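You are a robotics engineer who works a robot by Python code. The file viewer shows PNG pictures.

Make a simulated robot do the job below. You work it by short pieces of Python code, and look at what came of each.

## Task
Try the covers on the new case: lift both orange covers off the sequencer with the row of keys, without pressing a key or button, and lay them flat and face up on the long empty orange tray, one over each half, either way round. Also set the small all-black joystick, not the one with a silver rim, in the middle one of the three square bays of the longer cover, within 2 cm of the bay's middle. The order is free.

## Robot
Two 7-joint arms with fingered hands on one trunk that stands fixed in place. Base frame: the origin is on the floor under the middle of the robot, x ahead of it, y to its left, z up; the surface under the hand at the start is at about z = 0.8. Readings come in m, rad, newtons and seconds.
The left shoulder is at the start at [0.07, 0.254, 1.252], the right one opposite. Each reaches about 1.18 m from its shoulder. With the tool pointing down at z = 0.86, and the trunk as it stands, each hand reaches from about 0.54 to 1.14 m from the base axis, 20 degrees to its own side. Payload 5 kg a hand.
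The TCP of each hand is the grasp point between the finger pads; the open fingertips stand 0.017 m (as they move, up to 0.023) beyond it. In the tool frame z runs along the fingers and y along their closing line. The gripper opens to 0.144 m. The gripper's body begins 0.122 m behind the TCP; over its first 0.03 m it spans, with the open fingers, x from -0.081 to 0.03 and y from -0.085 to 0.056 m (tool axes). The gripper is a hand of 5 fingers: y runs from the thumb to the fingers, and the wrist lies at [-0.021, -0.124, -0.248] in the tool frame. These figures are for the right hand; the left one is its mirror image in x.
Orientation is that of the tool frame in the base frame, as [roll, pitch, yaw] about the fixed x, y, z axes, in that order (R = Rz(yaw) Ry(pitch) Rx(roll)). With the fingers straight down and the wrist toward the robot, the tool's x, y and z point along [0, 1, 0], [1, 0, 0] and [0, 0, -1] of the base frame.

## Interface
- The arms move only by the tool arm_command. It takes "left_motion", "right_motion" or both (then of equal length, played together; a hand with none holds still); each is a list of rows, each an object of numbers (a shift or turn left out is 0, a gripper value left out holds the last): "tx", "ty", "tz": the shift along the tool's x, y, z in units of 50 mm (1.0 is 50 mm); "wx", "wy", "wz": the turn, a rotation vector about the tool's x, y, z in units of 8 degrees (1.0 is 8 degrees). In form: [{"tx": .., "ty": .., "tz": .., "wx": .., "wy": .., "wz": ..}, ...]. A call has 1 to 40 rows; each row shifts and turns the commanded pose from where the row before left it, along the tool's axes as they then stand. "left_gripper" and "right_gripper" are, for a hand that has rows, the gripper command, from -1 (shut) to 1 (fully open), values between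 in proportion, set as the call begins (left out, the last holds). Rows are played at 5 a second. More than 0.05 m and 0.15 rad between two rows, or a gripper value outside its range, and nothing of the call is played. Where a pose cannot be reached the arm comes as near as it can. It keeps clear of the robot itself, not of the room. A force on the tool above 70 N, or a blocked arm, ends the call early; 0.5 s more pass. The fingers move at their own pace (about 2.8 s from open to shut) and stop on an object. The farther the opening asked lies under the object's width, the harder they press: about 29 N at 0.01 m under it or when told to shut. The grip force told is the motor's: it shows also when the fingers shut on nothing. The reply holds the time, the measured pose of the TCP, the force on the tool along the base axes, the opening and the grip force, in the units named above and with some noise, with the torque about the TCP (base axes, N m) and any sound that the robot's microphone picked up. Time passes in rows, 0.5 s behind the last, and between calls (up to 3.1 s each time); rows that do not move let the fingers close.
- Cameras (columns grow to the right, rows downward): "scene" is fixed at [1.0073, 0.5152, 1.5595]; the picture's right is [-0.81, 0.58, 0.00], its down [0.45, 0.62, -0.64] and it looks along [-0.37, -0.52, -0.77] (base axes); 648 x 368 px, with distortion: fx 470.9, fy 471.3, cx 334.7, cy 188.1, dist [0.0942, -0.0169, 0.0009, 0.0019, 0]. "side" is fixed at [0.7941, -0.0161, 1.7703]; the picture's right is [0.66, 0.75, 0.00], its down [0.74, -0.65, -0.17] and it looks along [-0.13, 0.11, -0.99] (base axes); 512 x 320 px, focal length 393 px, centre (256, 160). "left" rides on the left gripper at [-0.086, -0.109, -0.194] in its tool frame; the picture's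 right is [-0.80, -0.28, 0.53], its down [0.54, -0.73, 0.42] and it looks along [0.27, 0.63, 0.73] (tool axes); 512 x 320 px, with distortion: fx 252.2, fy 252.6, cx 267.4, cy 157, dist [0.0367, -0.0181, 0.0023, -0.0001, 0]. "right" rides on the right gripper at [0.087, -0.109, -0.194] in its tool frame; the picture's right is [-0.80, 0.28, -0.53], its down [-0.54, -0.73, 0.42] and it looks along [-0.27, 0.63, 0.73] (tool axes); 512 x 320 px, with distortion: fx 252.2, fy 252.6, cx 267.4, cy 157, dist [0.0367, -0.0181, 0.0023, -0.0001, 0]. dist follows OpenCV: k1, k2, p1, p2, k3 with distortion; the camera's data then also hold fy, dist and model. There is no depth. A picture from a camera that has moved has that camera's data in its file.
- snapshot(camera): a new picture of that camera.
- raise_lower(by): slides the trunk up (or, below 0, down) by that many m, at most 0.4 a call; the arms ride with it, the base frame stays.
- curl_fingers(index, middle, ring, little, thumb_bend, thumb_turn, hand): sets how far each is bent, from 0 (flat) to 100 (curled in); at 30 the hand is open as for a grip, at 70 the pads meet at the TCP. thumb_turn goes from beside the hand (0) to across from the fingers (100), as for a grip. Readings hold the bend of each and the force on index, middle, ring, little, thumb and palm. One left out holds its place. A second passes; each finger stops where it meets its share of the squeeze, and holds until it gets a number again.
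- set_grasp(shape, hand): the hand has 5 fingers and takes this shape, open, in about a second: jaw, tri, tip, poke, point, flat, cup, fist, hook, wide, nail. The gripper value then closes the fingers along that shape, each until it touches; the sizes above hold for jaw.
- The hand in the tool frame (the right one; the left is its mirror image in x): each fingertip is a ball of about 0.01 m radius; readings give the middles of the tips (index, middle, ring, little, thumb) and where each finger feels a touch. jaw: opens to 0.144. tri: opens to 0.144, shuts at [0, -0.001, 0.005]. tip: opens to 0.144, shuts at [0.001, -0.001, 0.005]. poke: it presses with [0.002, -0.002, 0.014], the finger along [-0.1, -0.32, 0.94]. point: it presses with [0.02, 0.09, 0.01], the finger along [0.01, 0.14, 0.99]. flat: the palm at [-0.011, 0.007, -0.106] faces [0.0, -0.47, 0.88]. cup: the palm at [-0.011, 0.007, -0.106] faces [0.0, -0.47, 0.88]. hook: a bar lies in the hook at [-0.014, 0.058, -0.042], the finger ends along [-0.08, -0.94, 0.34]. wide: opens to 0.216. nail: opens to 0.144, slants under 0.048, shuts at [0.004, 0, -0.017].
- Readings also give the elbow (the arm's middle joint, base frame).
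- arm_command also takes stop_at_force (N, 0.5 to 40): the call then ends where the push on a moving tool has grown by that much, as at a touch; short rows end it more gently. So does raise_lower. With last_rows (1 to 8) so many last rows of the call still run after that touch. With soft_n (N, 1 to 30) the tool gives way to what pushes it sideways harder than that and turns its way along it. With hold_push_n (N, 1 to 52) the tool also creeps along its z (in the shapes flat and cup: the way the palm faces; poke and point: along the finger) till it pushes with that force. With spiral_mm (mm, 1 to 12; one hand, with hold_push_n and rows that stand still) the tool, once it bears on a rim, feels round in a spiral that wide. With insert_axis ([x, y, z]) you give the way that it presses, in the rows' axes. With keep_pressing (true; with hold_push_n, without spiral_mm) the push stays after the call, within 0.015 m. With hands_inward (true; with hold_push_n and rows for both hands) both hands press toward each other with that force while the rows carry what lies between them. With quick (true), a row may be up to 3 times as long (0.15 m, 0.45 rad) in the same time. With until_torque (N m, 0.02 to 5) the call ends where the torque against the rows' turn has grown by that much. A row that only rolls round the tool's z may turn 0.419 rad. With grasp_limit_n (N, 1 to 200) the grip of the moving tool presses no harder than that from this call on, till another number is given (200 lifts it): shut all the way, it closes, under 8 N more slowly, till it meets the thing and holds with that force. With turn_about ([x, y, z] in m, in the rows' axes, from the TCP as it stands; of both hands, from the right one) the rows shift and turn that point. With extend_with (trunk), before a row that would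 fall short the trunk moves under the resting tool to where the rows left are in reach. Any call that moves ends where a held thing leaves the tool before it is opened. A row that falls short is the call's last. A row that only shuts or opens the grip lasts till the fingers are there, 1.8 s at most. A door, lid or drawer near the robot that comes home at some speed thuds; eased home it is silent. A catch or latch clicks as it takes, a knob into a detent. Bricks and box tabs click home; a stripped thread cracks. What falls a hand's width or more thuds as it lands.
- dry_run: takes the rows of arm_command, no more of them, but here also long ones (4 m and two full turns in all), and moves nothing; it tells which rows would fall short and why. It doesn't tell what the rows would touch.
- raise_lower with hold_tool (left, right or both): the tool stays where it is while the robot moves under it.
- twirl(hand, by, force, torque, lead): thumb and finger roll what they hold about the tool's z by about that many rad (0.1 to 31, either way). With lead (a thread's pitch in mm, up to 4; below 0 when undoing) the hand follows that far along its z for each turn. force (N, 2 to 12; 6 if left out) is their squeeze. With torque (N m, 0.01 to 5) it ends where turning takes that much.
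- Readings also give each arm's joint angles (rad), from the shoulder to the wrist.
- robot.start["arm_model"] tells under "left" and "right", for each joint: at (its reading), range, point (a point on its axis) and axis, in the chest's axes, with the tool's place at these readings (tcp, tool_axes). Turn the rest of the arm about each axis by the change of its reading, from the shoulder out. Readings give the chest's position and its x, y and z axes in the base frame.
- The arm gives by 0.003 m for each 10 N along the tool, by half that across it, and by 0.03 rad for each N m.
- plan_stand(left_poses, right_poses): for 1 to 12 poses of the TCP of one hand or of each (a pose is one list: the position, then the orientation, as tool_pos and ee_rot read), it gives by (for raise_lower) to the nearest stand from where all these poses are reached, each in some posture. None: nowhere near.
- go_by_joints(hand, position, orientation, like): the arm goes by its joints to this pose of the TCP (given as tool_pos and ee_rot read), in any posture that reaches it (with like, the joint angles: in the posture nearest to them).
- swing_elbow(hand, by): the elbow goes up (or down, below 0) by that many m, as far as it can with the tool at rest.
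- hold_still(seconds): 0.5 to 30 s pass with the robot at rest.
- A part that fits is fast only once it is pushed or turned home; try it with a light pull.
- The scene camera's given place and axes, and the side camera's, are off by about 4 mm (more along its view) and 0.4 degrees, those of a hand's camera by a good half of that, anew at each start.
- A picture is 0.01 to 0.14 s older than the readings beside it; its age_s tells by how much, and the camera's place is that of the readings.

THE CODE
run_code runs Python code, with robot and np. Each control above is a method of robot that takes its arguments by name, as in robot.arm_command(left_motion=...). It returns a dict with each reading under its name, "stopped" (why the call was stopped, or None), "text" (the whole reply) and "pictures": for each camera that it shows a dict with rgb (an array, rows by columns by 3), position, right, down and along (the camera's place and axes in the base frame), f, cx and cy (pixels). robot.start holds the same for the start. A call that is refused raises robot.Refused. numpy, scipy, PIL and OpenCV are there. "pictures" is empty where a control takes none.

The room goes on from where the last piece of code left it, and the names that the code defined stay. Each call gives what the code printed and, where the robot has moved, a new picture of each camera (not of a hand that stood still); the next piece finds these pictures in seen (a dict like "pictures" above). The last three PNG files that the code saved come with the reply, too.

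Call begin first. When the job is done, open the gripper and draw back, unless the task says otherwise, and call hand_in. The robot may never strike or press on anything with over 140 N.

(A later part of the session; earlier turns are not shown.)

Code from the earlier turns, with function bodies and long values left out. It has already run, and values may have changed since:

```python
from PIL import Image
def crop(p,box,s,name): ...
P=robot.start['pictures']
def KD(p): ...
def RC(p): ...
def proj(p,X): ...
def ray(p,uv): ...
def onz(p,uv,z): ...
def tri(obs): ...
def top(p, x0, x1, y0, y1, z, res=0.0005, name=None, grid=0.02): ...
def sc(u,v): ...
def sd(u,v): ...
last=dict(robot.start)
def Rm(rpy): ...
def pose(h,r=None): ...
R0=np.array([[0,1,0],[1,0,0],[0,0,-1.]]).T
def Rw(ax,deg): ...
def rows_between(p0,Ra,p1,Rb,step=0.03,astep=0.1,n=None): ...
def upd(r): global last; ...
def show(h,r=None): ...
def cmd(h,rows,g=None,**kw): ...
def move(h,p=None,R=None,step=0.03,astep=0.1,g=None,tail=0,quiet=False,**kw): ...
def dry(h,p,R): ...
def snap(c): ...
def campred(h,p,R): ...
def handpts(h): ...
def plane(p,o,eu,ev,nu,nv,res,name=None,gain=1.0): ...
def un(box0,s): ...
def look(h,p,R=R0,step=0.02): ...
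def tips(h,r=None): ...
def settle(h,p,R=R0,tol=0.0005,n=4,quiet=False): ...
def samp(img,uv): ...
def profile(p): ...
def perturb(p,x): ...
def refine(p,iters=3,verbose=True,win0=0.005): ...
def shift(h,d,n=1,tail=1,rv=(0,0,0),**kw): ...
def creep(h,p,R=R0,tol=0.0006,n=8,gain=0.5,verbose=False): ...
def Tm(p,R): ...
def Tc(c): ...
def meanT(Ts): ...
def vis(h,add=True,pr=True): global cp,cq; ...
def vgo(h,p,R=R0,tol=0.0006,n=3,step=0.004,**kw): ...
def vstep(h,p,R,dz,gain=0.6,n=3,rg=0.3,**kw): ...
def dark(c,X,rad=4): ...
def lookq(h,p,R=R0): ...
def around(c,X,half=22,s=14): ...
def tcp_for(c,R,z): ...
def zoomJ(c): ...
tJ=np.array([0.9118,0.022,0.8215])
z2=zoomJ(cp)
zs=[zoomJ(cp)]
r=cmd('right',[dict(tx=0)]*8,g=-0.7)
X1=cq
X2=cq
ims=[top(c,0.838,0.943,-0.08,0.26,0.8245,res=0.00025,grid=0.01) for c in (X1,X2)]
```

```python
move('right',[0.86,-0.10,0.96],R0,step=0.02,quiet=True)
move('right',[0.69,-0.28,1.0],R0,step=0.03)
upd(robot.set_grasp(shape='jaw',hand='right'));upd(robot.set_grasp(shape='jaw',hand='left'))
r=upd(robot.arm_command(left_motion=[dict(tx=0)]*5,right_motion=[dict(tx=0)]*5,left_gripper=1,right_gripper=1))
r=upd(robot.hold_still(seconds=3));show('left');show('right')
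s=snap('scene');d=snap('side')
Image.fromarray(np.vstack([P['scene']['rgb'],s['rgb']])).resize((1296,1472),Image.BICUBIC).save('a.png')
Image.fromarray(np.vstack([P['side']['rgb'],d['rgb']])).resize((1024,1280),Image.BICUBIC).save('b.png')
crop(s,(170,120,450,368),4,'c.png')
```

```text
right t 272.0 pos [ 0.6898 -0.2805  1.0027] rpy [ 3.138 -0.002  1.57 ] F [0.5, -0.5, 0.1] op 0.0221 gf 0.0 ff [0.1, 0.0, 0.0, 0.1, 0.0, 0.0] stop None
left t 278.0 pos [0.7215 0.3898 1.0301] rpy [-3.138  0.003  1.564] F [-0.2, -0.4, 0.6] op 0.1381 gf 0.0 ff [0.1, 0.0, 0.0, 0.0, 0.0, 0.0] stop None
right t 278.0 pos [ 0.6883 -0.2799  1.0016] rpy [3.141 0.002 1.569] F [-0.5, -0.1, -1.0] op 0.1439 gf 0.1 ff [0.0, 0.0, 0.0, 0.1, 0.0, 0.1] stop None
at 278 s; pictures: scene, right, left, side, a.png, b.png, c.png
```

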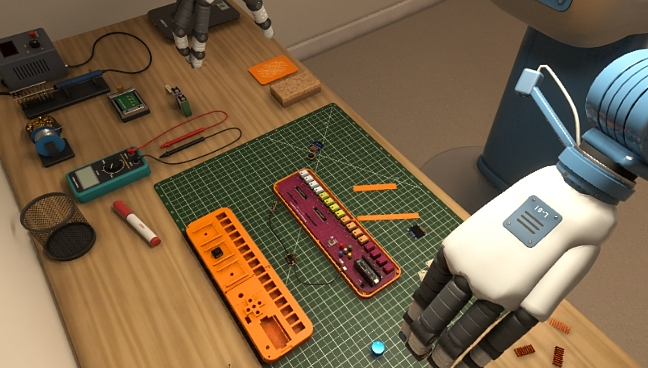

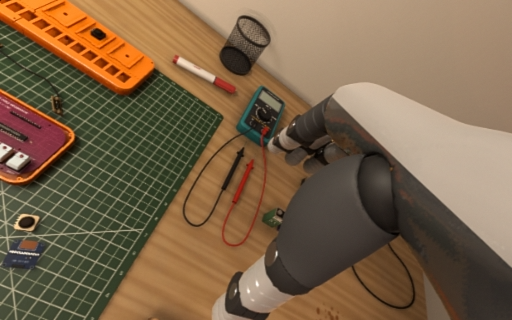

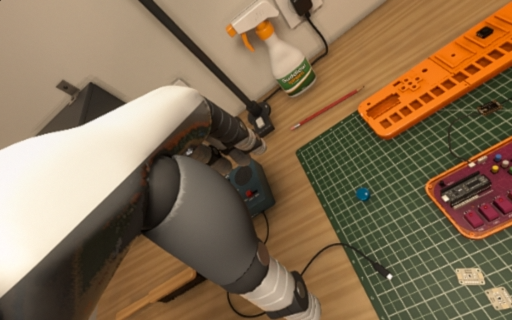

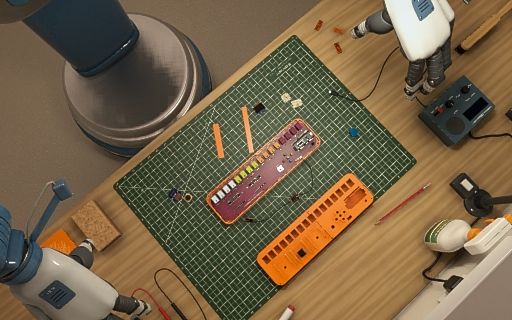

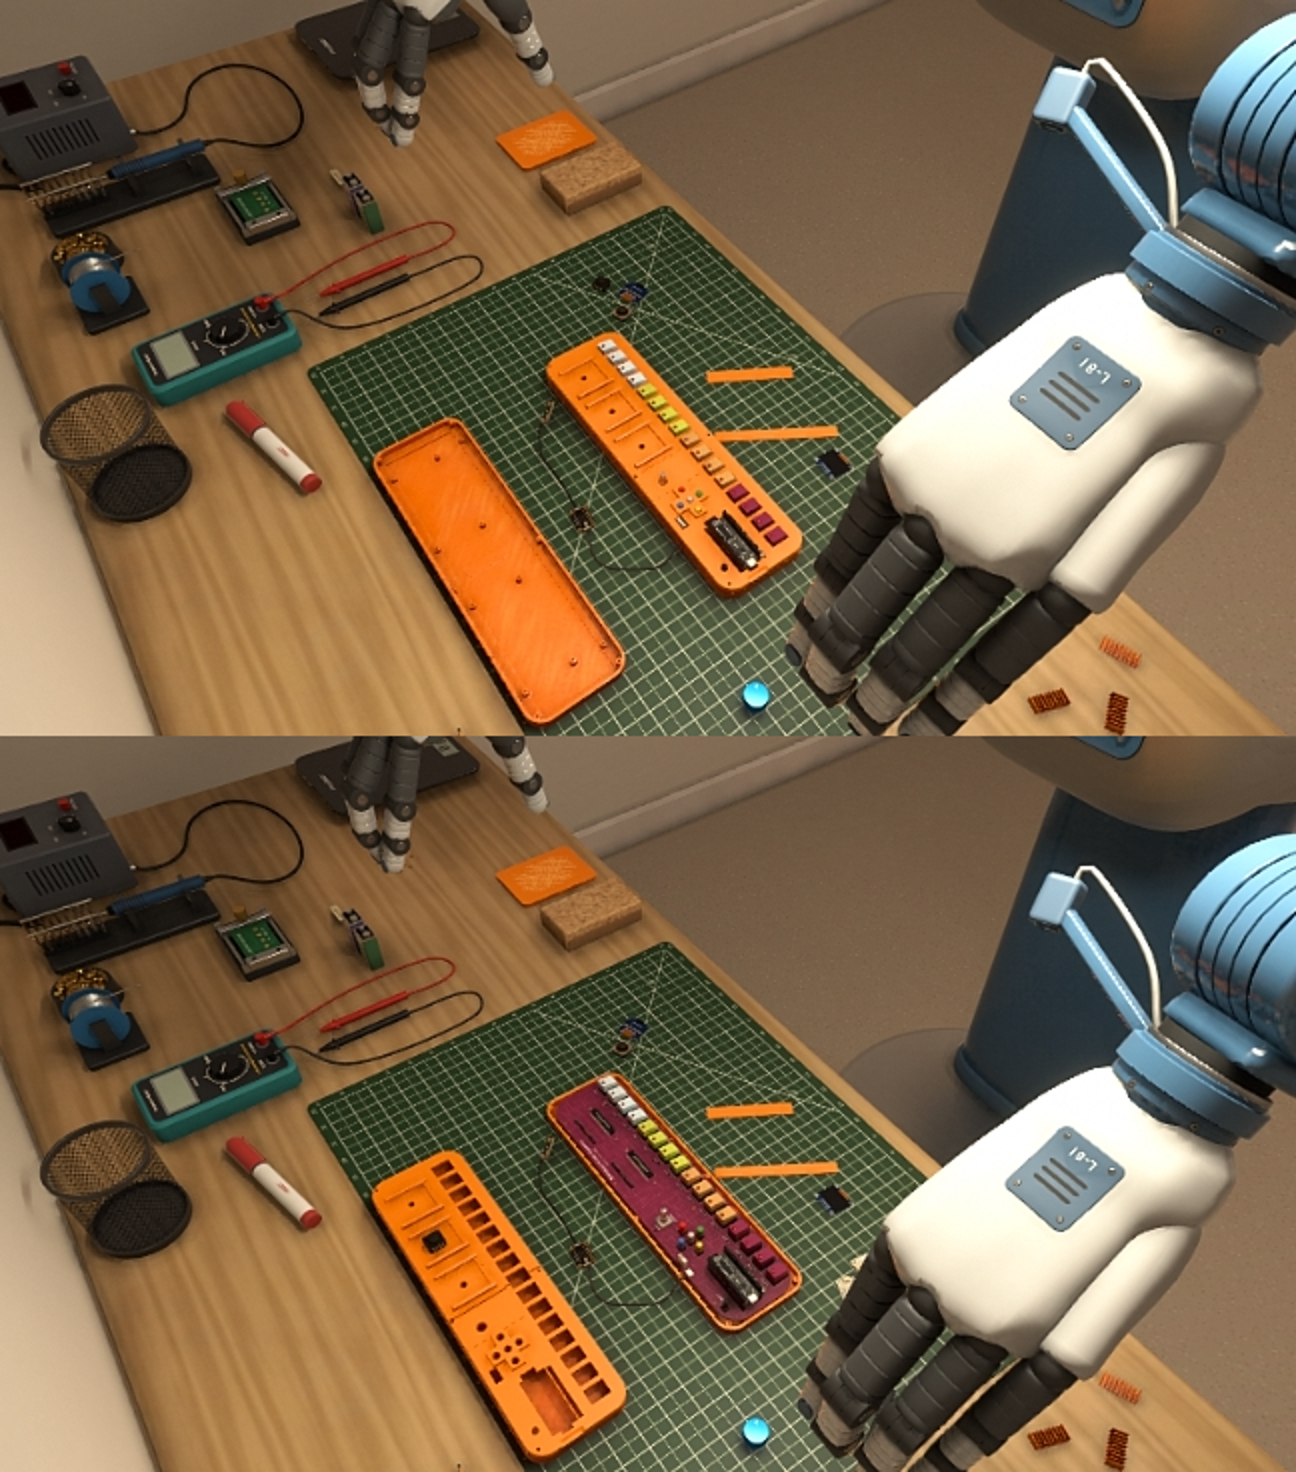

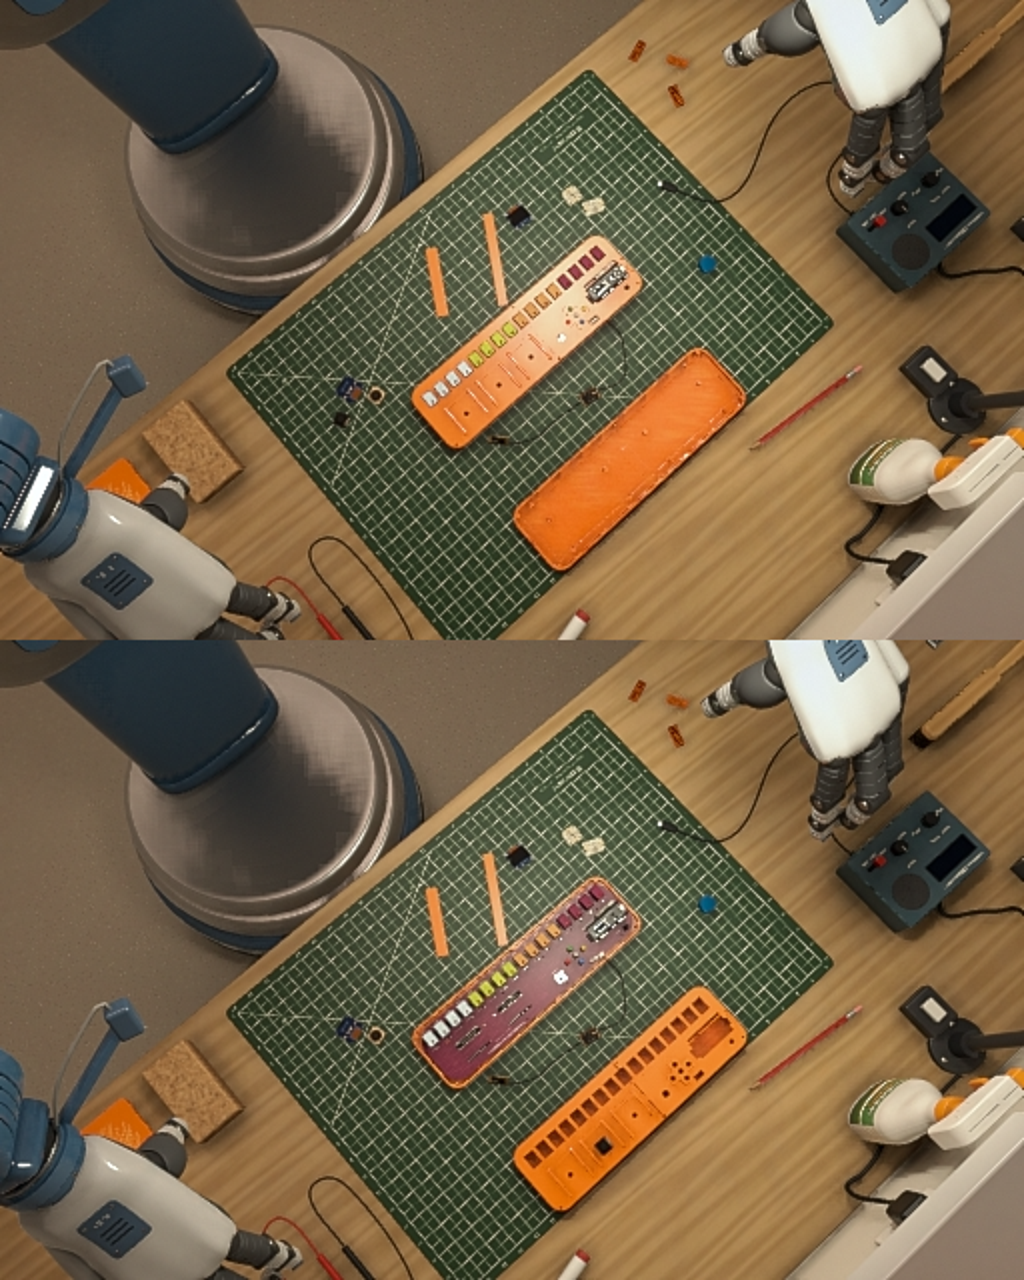

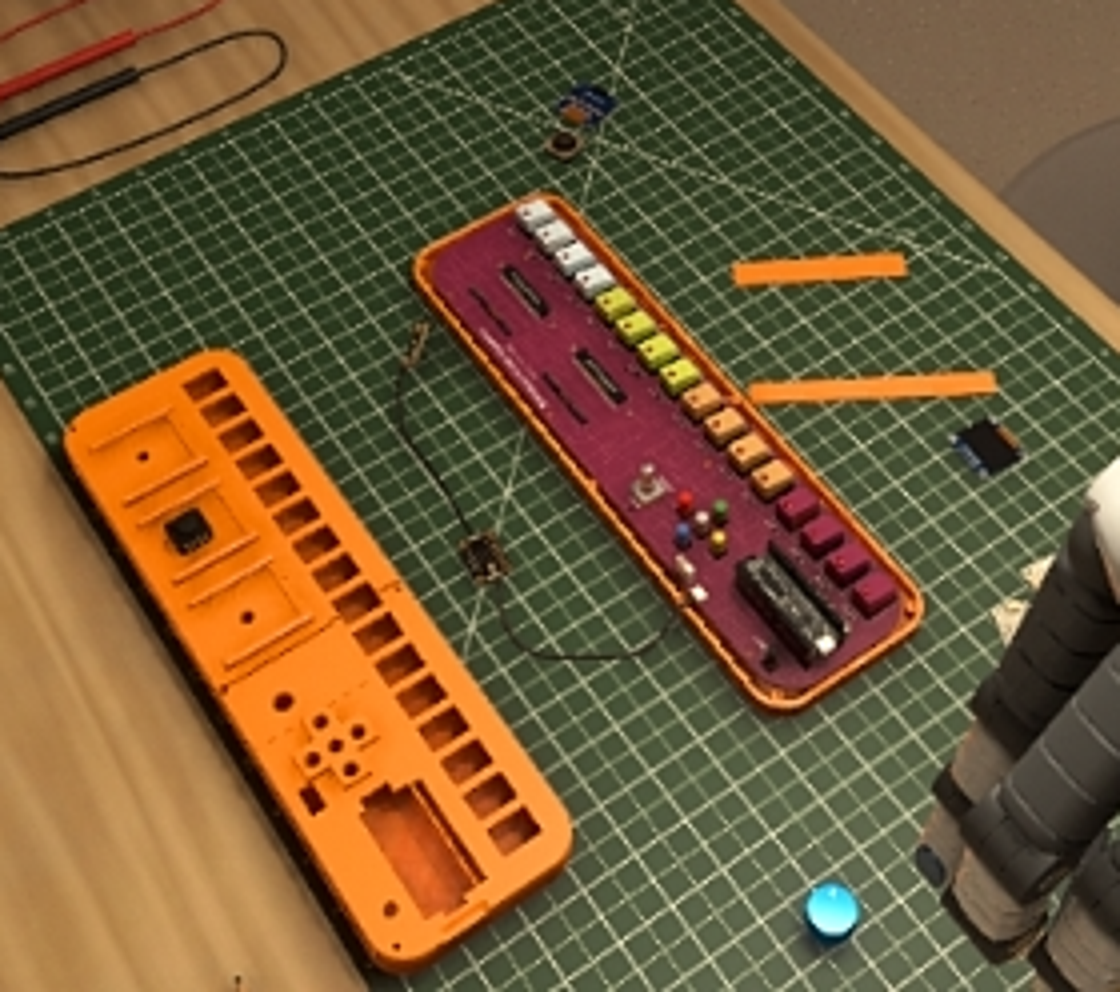

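Request:
hand_in()

```text
Handed in.
```

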